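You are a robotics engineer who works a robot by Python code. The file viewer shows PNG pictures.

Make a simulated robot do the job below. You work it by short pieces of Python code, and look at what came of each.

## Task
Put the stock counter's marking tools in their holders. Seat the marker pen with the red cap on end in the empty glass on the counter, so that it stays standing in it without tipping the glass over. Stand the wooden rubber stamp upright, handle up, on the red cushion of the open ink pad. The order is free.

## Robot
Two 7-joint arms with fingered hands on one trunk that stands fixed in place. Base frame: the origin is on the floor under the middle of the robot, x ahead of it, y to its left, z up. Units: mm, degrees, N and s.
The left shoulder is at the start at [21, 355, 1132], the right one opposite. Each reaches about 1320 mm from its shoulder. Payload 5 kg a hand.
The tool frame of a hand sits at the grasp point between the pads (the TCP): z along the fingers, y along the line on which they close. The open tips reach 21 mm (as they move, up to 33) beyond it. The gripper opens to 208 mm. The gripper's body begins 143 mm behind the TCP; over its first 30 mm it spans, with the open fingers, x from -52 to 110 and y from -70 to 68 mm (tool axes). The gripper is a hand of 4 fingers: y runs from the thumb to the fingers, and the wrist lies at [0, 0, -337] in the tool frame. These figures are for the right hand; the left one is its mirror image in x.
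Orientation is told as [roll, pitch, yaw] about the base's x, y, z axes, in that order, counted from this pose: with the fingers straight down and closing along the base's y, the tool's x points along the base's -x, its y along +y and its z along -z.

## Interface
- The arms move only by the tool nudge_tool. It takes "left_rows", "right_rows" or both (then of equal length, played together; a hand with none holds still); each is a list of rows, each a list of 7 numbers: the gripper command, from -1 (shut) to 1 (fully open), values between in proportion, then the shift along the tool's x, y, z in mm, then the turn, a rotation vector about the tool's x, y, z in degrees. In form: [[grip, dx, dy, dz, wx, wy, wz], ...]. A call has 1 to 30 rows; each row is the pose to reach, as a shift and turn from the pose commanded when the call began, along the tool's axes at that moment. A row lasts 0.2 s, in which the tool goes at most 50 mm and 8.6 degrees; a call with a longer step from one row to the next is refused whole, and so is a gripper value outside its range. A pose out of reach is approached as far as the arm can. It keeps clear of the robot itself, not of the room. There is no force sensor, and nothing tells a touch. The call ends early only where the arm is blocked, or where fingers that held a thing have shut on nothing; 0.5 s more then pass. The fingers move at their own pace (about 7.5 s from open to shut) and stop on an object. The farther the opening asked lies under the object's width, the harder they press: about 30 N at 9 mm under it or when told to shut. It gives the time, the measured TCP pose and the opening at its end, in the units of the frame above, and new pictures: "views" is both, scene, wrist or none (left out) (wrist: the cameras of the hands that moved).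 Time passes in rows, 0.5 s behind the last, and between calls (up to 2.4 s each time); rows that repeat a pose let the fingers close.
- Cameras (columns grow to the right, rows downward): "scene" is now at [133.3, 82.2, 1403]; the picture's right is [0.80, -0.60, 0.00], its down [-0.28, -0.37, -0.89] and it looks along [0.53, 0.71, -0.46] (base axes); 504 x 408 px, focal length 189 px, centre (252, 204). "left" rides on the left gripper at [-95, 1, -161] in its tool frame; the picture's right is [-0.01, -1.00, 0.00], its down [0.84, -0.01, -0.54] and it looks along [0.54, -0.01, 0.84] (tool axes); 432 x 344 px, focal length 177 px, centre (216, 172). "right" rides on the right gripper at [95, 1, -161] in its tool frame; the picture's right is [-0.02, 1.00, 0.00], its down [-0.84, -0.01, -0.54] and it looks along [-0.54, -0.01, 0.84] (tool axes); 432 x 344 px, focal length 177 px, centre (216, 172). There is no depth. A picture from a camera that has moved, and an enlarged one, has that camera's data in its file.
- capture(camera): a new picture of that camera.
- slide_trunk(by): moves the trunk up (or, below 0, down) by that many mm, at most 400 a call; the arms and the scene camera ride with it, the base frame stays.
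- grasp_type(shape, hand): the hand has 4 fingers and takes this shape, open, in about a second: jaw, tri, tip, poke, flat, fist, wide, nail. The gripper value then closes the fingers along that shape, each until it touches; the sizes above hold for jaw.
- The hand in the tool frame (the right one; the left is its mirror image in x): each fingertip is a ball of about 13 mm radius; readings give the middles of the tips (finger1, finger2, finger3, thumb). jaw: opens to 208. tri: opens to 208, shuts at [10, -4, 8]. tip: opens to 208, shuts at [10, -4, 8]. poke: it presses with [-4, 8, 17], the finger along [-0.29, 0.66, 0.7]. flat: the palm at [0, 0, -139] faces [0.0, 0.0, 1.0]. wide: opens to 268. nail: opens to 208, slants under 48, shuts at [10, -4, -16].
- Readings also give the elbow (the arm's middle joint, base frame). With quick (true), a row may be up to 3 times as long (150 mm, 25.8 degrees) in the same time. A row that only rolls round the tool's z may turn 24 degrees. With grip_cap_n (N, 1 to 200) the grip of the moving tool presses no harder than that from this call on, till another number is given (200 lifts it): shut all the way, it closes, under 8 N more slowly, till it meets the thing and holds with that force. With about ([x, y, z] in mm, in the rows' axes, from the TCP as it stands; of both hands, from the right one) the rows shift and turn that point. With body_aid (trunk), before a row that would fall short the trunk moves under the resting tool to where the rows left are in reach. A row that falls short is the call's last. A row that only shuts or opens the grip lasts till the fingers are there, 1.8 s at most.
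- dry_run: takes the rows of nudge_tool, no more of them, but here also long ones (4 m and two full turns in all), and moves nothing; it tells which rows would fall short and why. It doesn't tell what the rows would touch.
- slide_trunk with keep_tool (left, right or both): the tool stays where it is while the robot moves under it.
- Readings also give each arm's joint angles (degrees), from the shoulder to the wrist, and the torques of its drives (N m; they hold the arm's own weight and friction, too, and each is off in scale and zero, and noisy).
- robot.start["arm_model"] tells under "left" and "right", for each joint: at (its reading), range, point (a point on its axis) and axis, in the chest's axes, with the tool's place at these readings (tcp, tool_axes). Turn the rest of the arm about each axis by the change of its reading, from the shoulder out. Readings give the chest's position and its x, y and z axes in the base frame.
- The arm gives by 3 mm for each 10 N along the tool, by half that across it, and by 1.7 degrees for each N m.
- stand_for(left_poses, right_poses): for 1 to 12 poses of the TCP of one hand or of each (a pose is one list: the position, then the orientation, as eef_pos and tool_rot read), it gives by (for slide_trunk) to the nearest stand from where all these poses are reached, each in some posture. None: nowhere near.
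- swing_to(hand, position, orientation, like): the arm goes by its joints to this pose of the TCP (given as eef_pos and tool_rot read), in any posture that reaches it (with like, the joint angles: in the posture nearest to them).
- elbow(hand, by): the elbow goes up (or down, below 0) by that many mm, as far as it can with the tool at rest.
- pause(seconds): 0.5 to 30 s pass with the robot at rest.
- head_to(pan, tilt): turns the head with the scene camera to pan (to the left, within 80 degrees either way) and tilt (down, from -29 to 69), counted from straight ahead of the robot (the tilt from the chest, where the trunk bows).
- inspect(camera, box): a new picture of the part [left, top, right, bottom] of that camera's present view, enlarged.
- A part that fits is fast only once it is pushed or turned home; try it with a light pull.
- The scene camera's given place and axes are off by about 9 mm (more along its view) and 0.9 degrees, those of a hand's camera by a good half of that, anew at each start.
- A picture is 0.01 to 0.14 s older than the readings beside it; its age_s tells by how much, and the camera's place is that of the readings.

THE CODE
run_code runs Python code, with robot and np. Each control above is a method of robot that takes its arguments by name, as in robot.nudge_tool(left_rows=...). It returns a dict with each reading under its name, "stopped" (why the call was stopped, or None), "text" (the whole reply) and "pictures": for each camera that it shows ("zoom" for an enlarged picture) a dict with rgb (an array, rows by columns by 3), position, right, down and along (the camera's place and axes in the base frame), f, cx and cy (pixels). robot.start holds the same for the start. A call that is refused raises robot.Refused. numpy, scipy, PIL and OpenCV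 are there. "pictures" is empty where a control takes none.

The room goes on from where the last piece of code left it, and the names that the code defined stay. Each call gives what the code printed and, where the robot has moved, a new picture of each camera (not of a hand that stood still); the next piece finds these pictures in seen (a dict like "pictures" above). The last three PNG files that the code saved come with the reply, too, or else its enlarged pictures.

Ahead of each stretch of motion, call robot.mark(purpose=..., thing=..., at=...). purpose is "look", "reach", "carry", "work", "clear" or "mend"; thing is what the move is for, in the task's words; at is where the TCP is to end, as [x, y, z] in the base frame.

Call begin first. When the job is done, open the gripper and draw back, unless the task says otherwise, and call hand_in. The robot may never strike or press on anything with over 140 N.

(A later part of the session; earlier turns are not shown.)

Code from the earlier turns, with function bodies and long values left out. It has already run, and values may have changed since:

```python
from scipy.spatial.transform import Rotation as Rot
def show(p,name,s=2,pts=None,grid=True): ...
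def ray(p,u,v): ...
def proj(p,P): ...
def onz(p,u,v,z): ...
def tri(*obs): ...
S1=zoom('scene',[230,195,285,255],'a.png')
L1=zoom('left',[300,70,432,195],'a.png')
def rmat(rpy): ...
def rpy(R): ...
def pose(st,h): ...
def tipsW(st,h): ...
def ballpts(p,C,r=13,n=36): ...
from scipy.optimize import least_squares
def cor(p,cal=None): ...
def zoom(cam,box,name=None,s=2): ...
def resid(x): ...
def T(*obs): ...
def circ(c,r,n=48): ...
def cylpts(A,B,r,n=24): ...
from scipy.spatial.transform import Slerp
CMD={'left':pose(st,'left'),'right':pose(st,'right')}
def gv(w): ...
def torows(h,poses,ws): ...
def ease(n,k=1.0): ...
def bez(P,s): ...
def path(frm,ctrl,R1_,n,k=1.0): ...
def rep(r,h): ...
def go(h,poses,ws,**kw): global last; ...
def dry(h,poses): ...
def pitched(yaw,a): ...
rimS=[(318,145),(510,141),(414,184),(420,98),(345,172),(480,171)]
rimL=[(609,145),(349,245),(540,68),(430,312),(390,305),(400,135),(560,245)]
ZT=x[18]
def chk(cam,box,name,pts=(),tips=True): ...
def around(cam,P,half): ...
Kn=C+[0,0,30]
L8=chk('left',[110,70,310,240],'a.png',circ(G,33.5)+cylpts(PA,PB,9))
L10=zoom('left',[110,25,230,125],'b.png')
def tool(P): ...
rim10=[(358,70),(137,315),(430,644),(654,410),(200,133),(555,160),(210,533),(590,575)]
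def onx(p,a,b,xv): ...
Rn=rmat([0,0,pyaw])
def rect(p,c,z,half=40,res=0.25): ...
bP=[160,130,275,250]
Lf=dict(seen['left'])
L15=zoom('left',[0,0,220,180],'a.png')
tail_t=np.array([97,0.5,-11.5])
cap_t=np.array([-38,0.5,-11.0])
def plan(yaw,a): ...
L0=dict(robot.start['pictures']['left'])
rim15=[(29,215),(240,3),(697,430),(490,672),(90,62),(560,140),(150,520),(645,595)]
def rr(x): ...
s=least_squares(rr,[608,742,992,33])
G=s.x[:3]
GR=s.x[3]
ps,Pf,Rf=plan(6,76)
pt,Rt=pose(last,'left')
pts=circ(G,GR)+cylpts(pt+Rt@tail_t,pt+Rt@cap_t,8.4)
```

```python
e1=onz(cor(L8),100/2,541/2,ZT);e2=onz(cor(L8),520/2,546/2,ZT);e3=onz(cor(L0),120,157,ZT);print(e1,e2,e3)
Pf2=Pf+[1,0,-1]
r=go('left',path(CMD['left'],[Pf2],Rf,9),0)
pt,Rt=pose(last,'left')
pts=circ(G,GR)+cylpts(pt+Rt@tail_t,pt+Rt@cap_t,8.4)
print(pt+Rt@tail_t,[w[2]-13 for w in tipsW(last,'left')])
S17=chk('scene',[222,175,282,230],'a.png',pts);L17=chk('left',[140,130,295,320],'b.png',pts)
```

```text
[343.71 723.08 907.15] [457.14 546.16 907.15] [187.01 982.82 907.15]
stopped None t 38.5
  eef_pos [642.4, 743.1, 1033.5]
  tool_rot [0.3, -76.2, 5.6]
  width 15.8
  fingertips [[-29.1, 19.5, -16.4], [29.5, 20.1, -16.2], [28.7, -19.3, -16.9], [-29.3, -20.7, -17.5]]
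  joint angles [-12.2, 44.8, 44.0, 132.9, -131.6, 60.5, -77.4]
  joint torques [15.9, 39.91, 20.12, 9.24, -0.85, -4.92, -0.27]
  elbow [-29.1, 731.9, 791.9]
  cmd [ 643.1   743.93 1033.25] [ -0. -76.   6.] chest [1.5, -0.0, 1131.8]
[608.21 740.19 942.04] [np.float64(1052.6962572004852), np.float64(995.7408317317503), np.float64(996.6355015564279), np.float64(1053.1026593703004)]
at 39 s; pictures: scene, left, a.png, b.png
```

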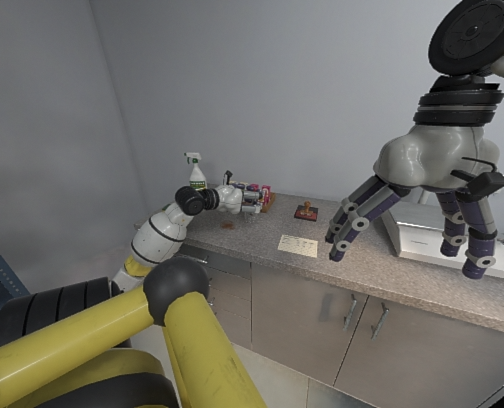

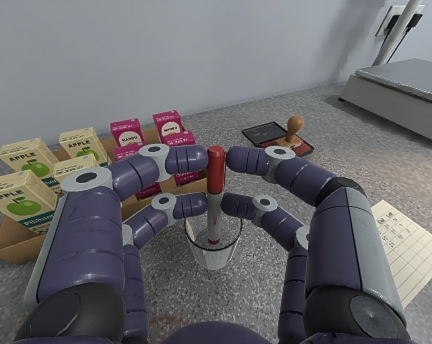

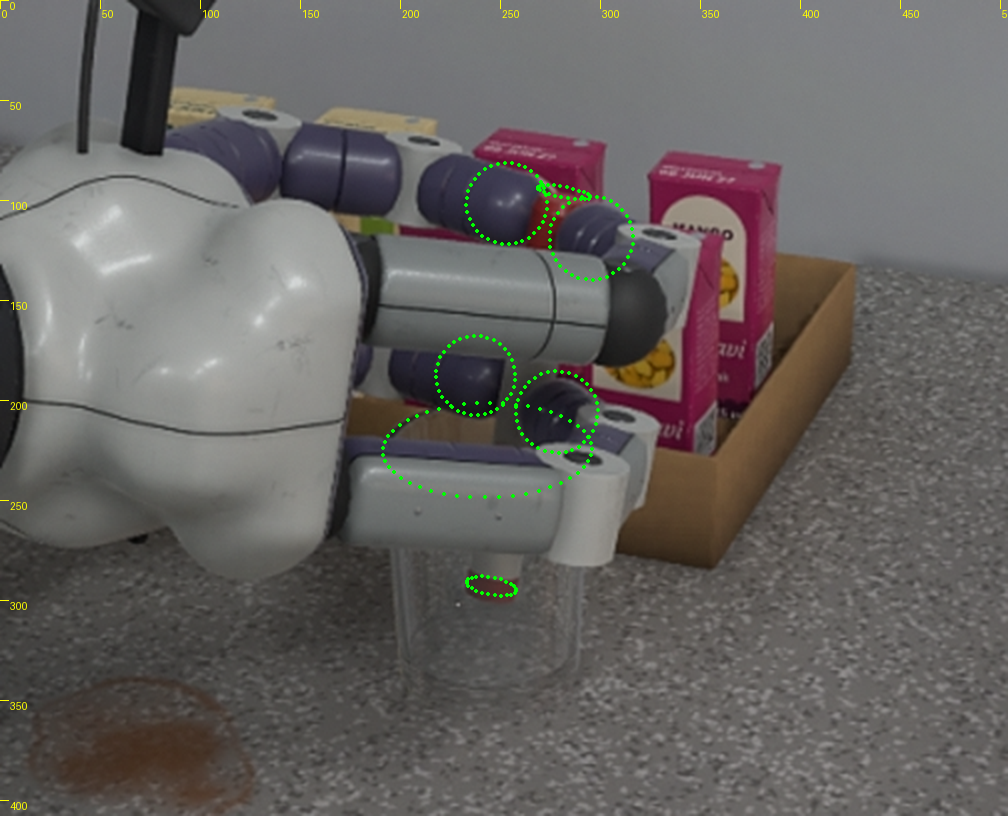

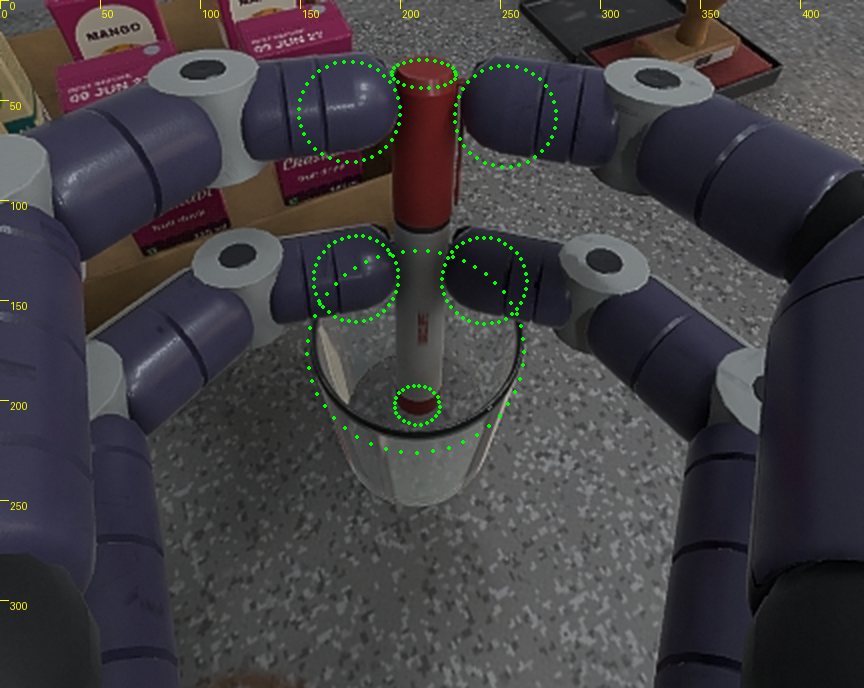

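```python
Pw=Pf2-85*Rf[:,2]+[0,0,70]
robot.mark(purpose='clear',thing='marker pen with the red cap',at=[float(a) for a in Pw])
r=go('left',[CMD['left']],32)
S18=chk('scene',[222,175,282,230],'a.png',tips=False);L18=chk('left',[150,130,285,290],'b.png',tips=False)
dry('left',[(Pf2-45*Rf[:,2]+[0,0,10],Rf),(Pw,Rf)]);
```

```text
stopped None t 39.7
  eef_pos [642.3, 743.1, 1033.8]
  tool_rot [0.3, -76.2, 5.7]
  width 30.2
  fingertips [[-29.5, 28.9, -16.0], [30.0, 28.5, -15.4], [29.0, -29.1, -14.5], [-28.9, -28.5, -16.1]]
  joint angles [-12.2, 44.9, 44.0, 132.9, -131.5, 60.7, -77.3]
  joint torques [15.94, 39.79, 20.92, 9.44, -0.92, -4.74, -0.07]
  elbow [-26.1, 730.6, 791.3]
  cmd [ 643.1   743.93 1033.25] [ -0. -76.   6.] chest [1.6, -0.0, 1131.8]
every row is in reach
left fingertips at the last pose, as now bent (base frame): [[549.0, 763.0, 1156.0], [535.0, 761.0, 1100.0], [542.0, 704.0, 1099.0], [555.0, 705.0, 1156.0]]
at 40 s; pictures: scene, left, a.png, b.png
```

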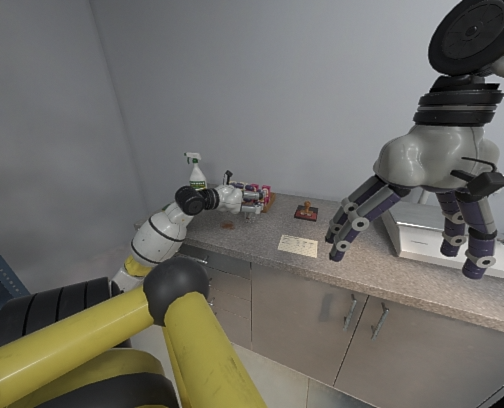

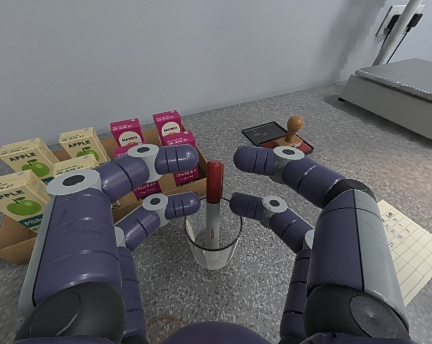

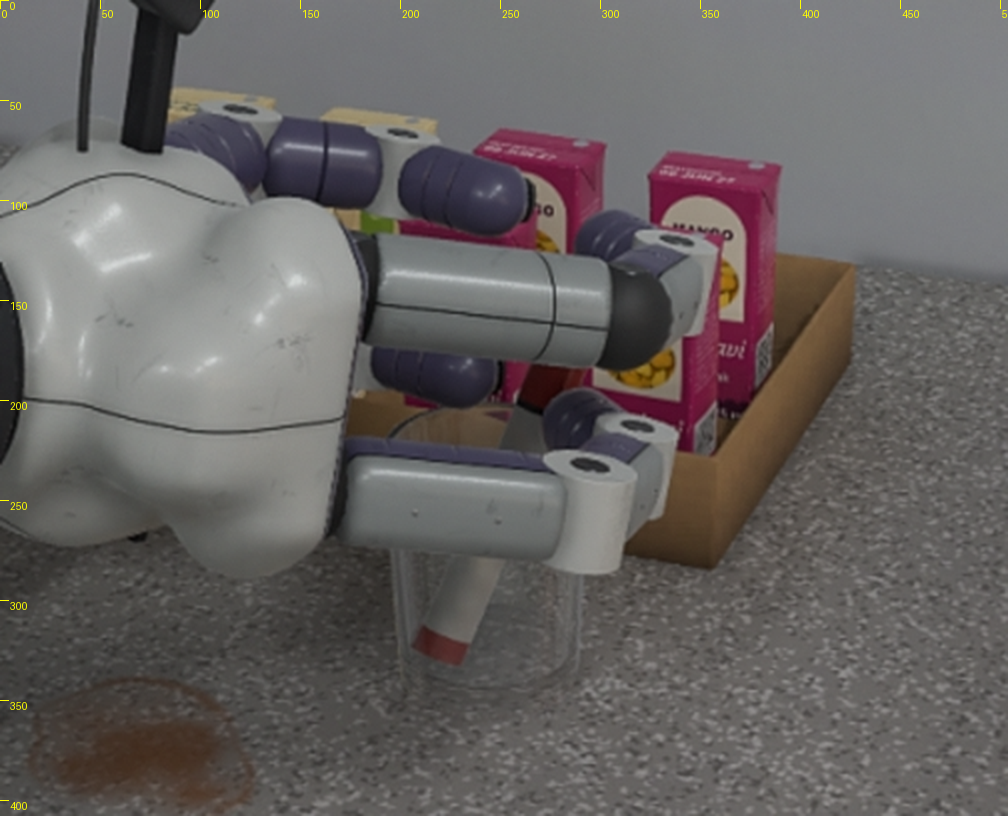

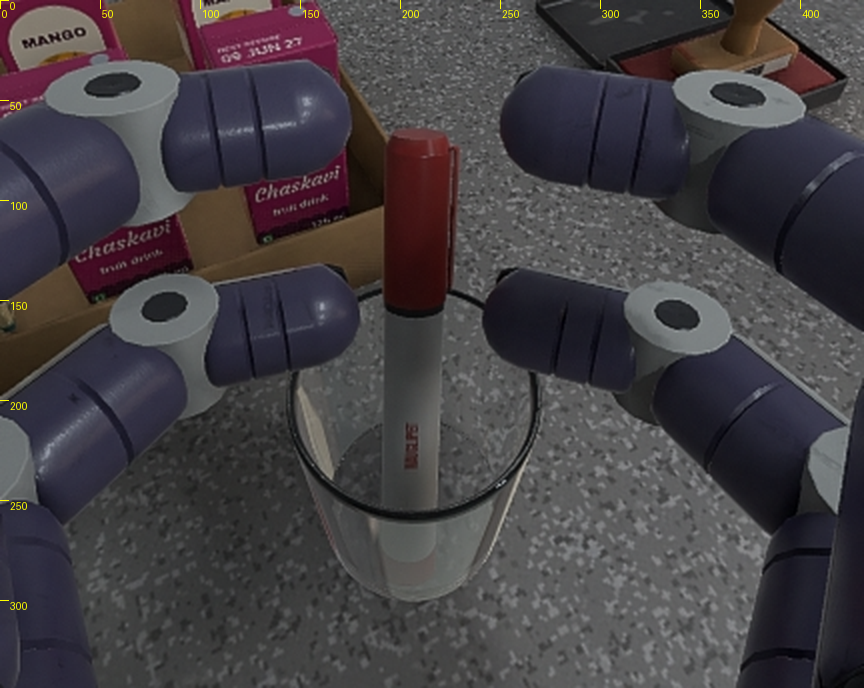

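```python
Pw=Pf2-90*Rf[:,2]+[0,20,110]
robot.mark(purpose='clear',thing='marker pen with the red cap',at=[float(a) for a in Pw])
ps=path(CMD['left'],[Pf2-55*Rf[:,2]+[0,0,35],Pw],Rf,15,k=0.7)
rr_=dry('left',ps)
assert 'every row' in rr_['text']
r=go('left',ps,[32]*3+[105]*12)
S19=chk('scene',[228,185,283,235],'a.png',circ(G,GR),tips=False)
S20=chk('scene',[150,140,340,280],'b.png',tips=False)
S21=chk('scene',around('scene',Kn,24),'c.png',tips=False)
```

```text
every row is in reach
left fingertips at the last pose, as now bent (base frame): [[544.0, 782.0, 1197.0], [530.0, 781.0, 1141.0], [537.0, 723.0, 1141.0], [550.0, 724.0, 1197.0]]
stopped None t 43.0
  eef_pos [556.1, 753.7, 1164.4]
  tool_rot [0.2, -76.1, 5.8]
  width 104.9
  fingertips [[-29.8, 65.5, 7.6], [28.6, 64.9, 8.6], [29.1, -64.2, 8.8], [-29.0, -65.9, 9.1]]
  joint angles [-11.2, 52.5, 62.1, 136.2, -116.2, 74.9, -74.9]
  joint torques [12.67, 42.69, 15.16, 2.07, -1.1, -5.0, -0.12]
  elbow [-16.8, 780.7, 848.6]
  cmd [ 556.25  754.8  1165.02] [ -0. -76.   6.] chest [1.6, -0.0, 1131.8]
at 43 s; pictures: scene, left, a.png, b.png, c.png
```

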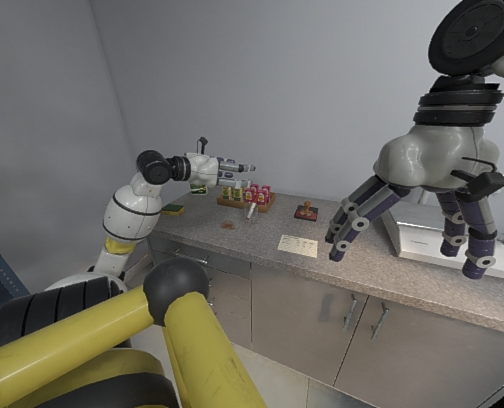

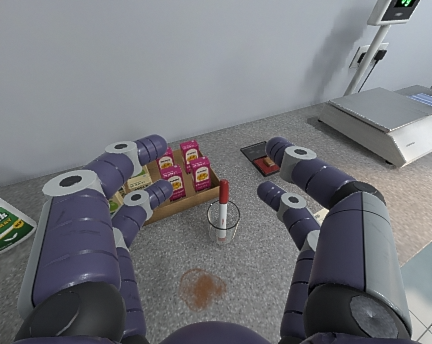

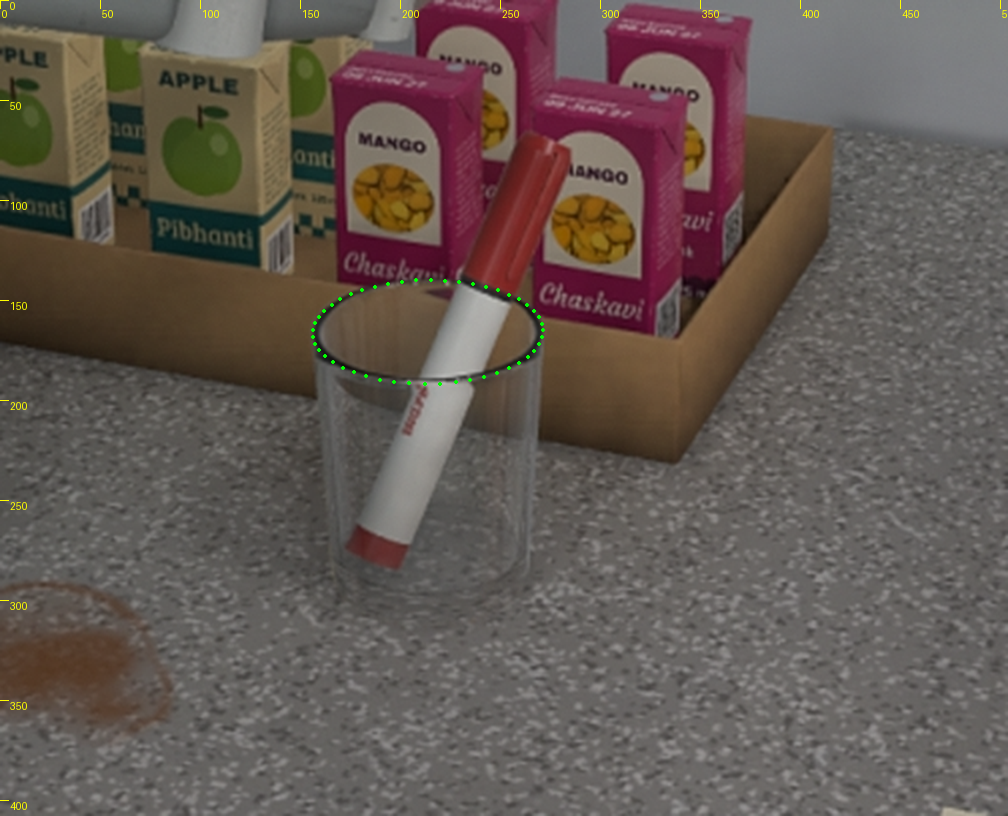

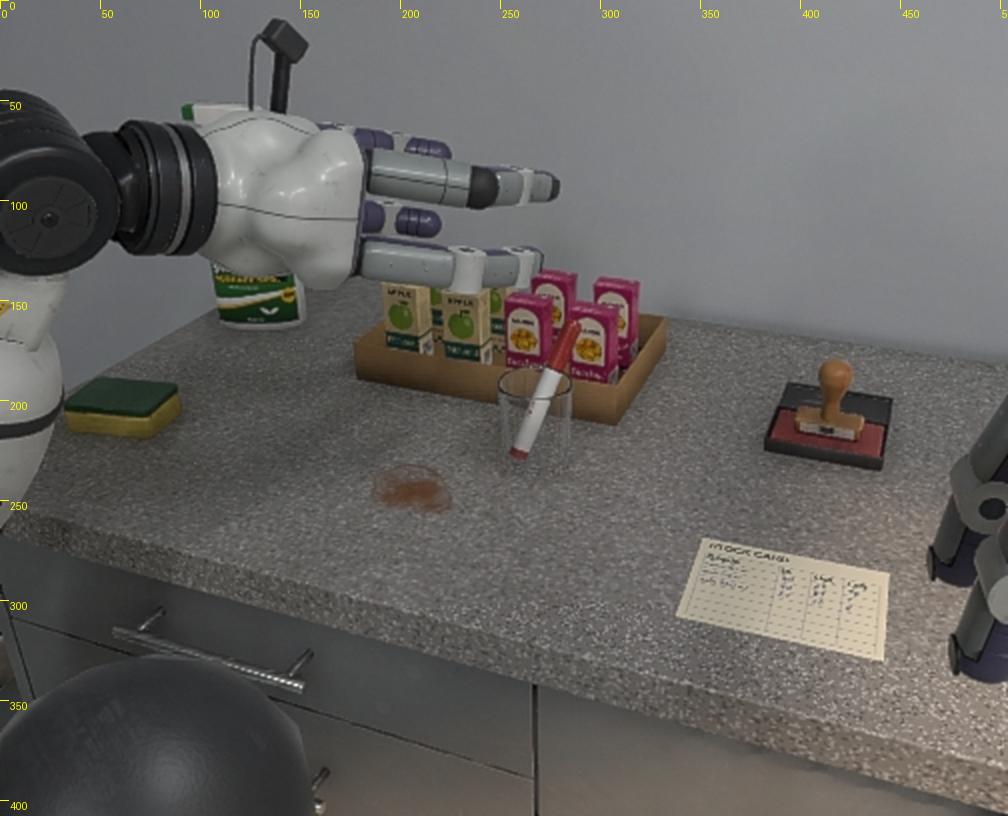

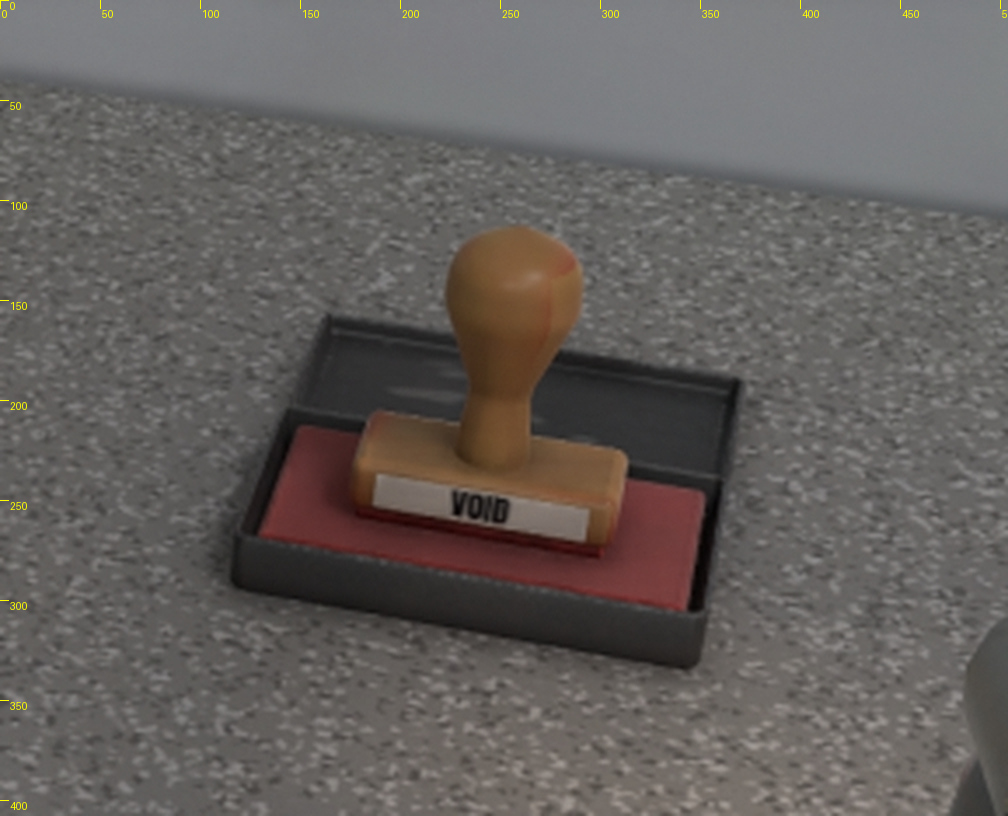

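Request:
hand_in()

```text
Handed in.
```

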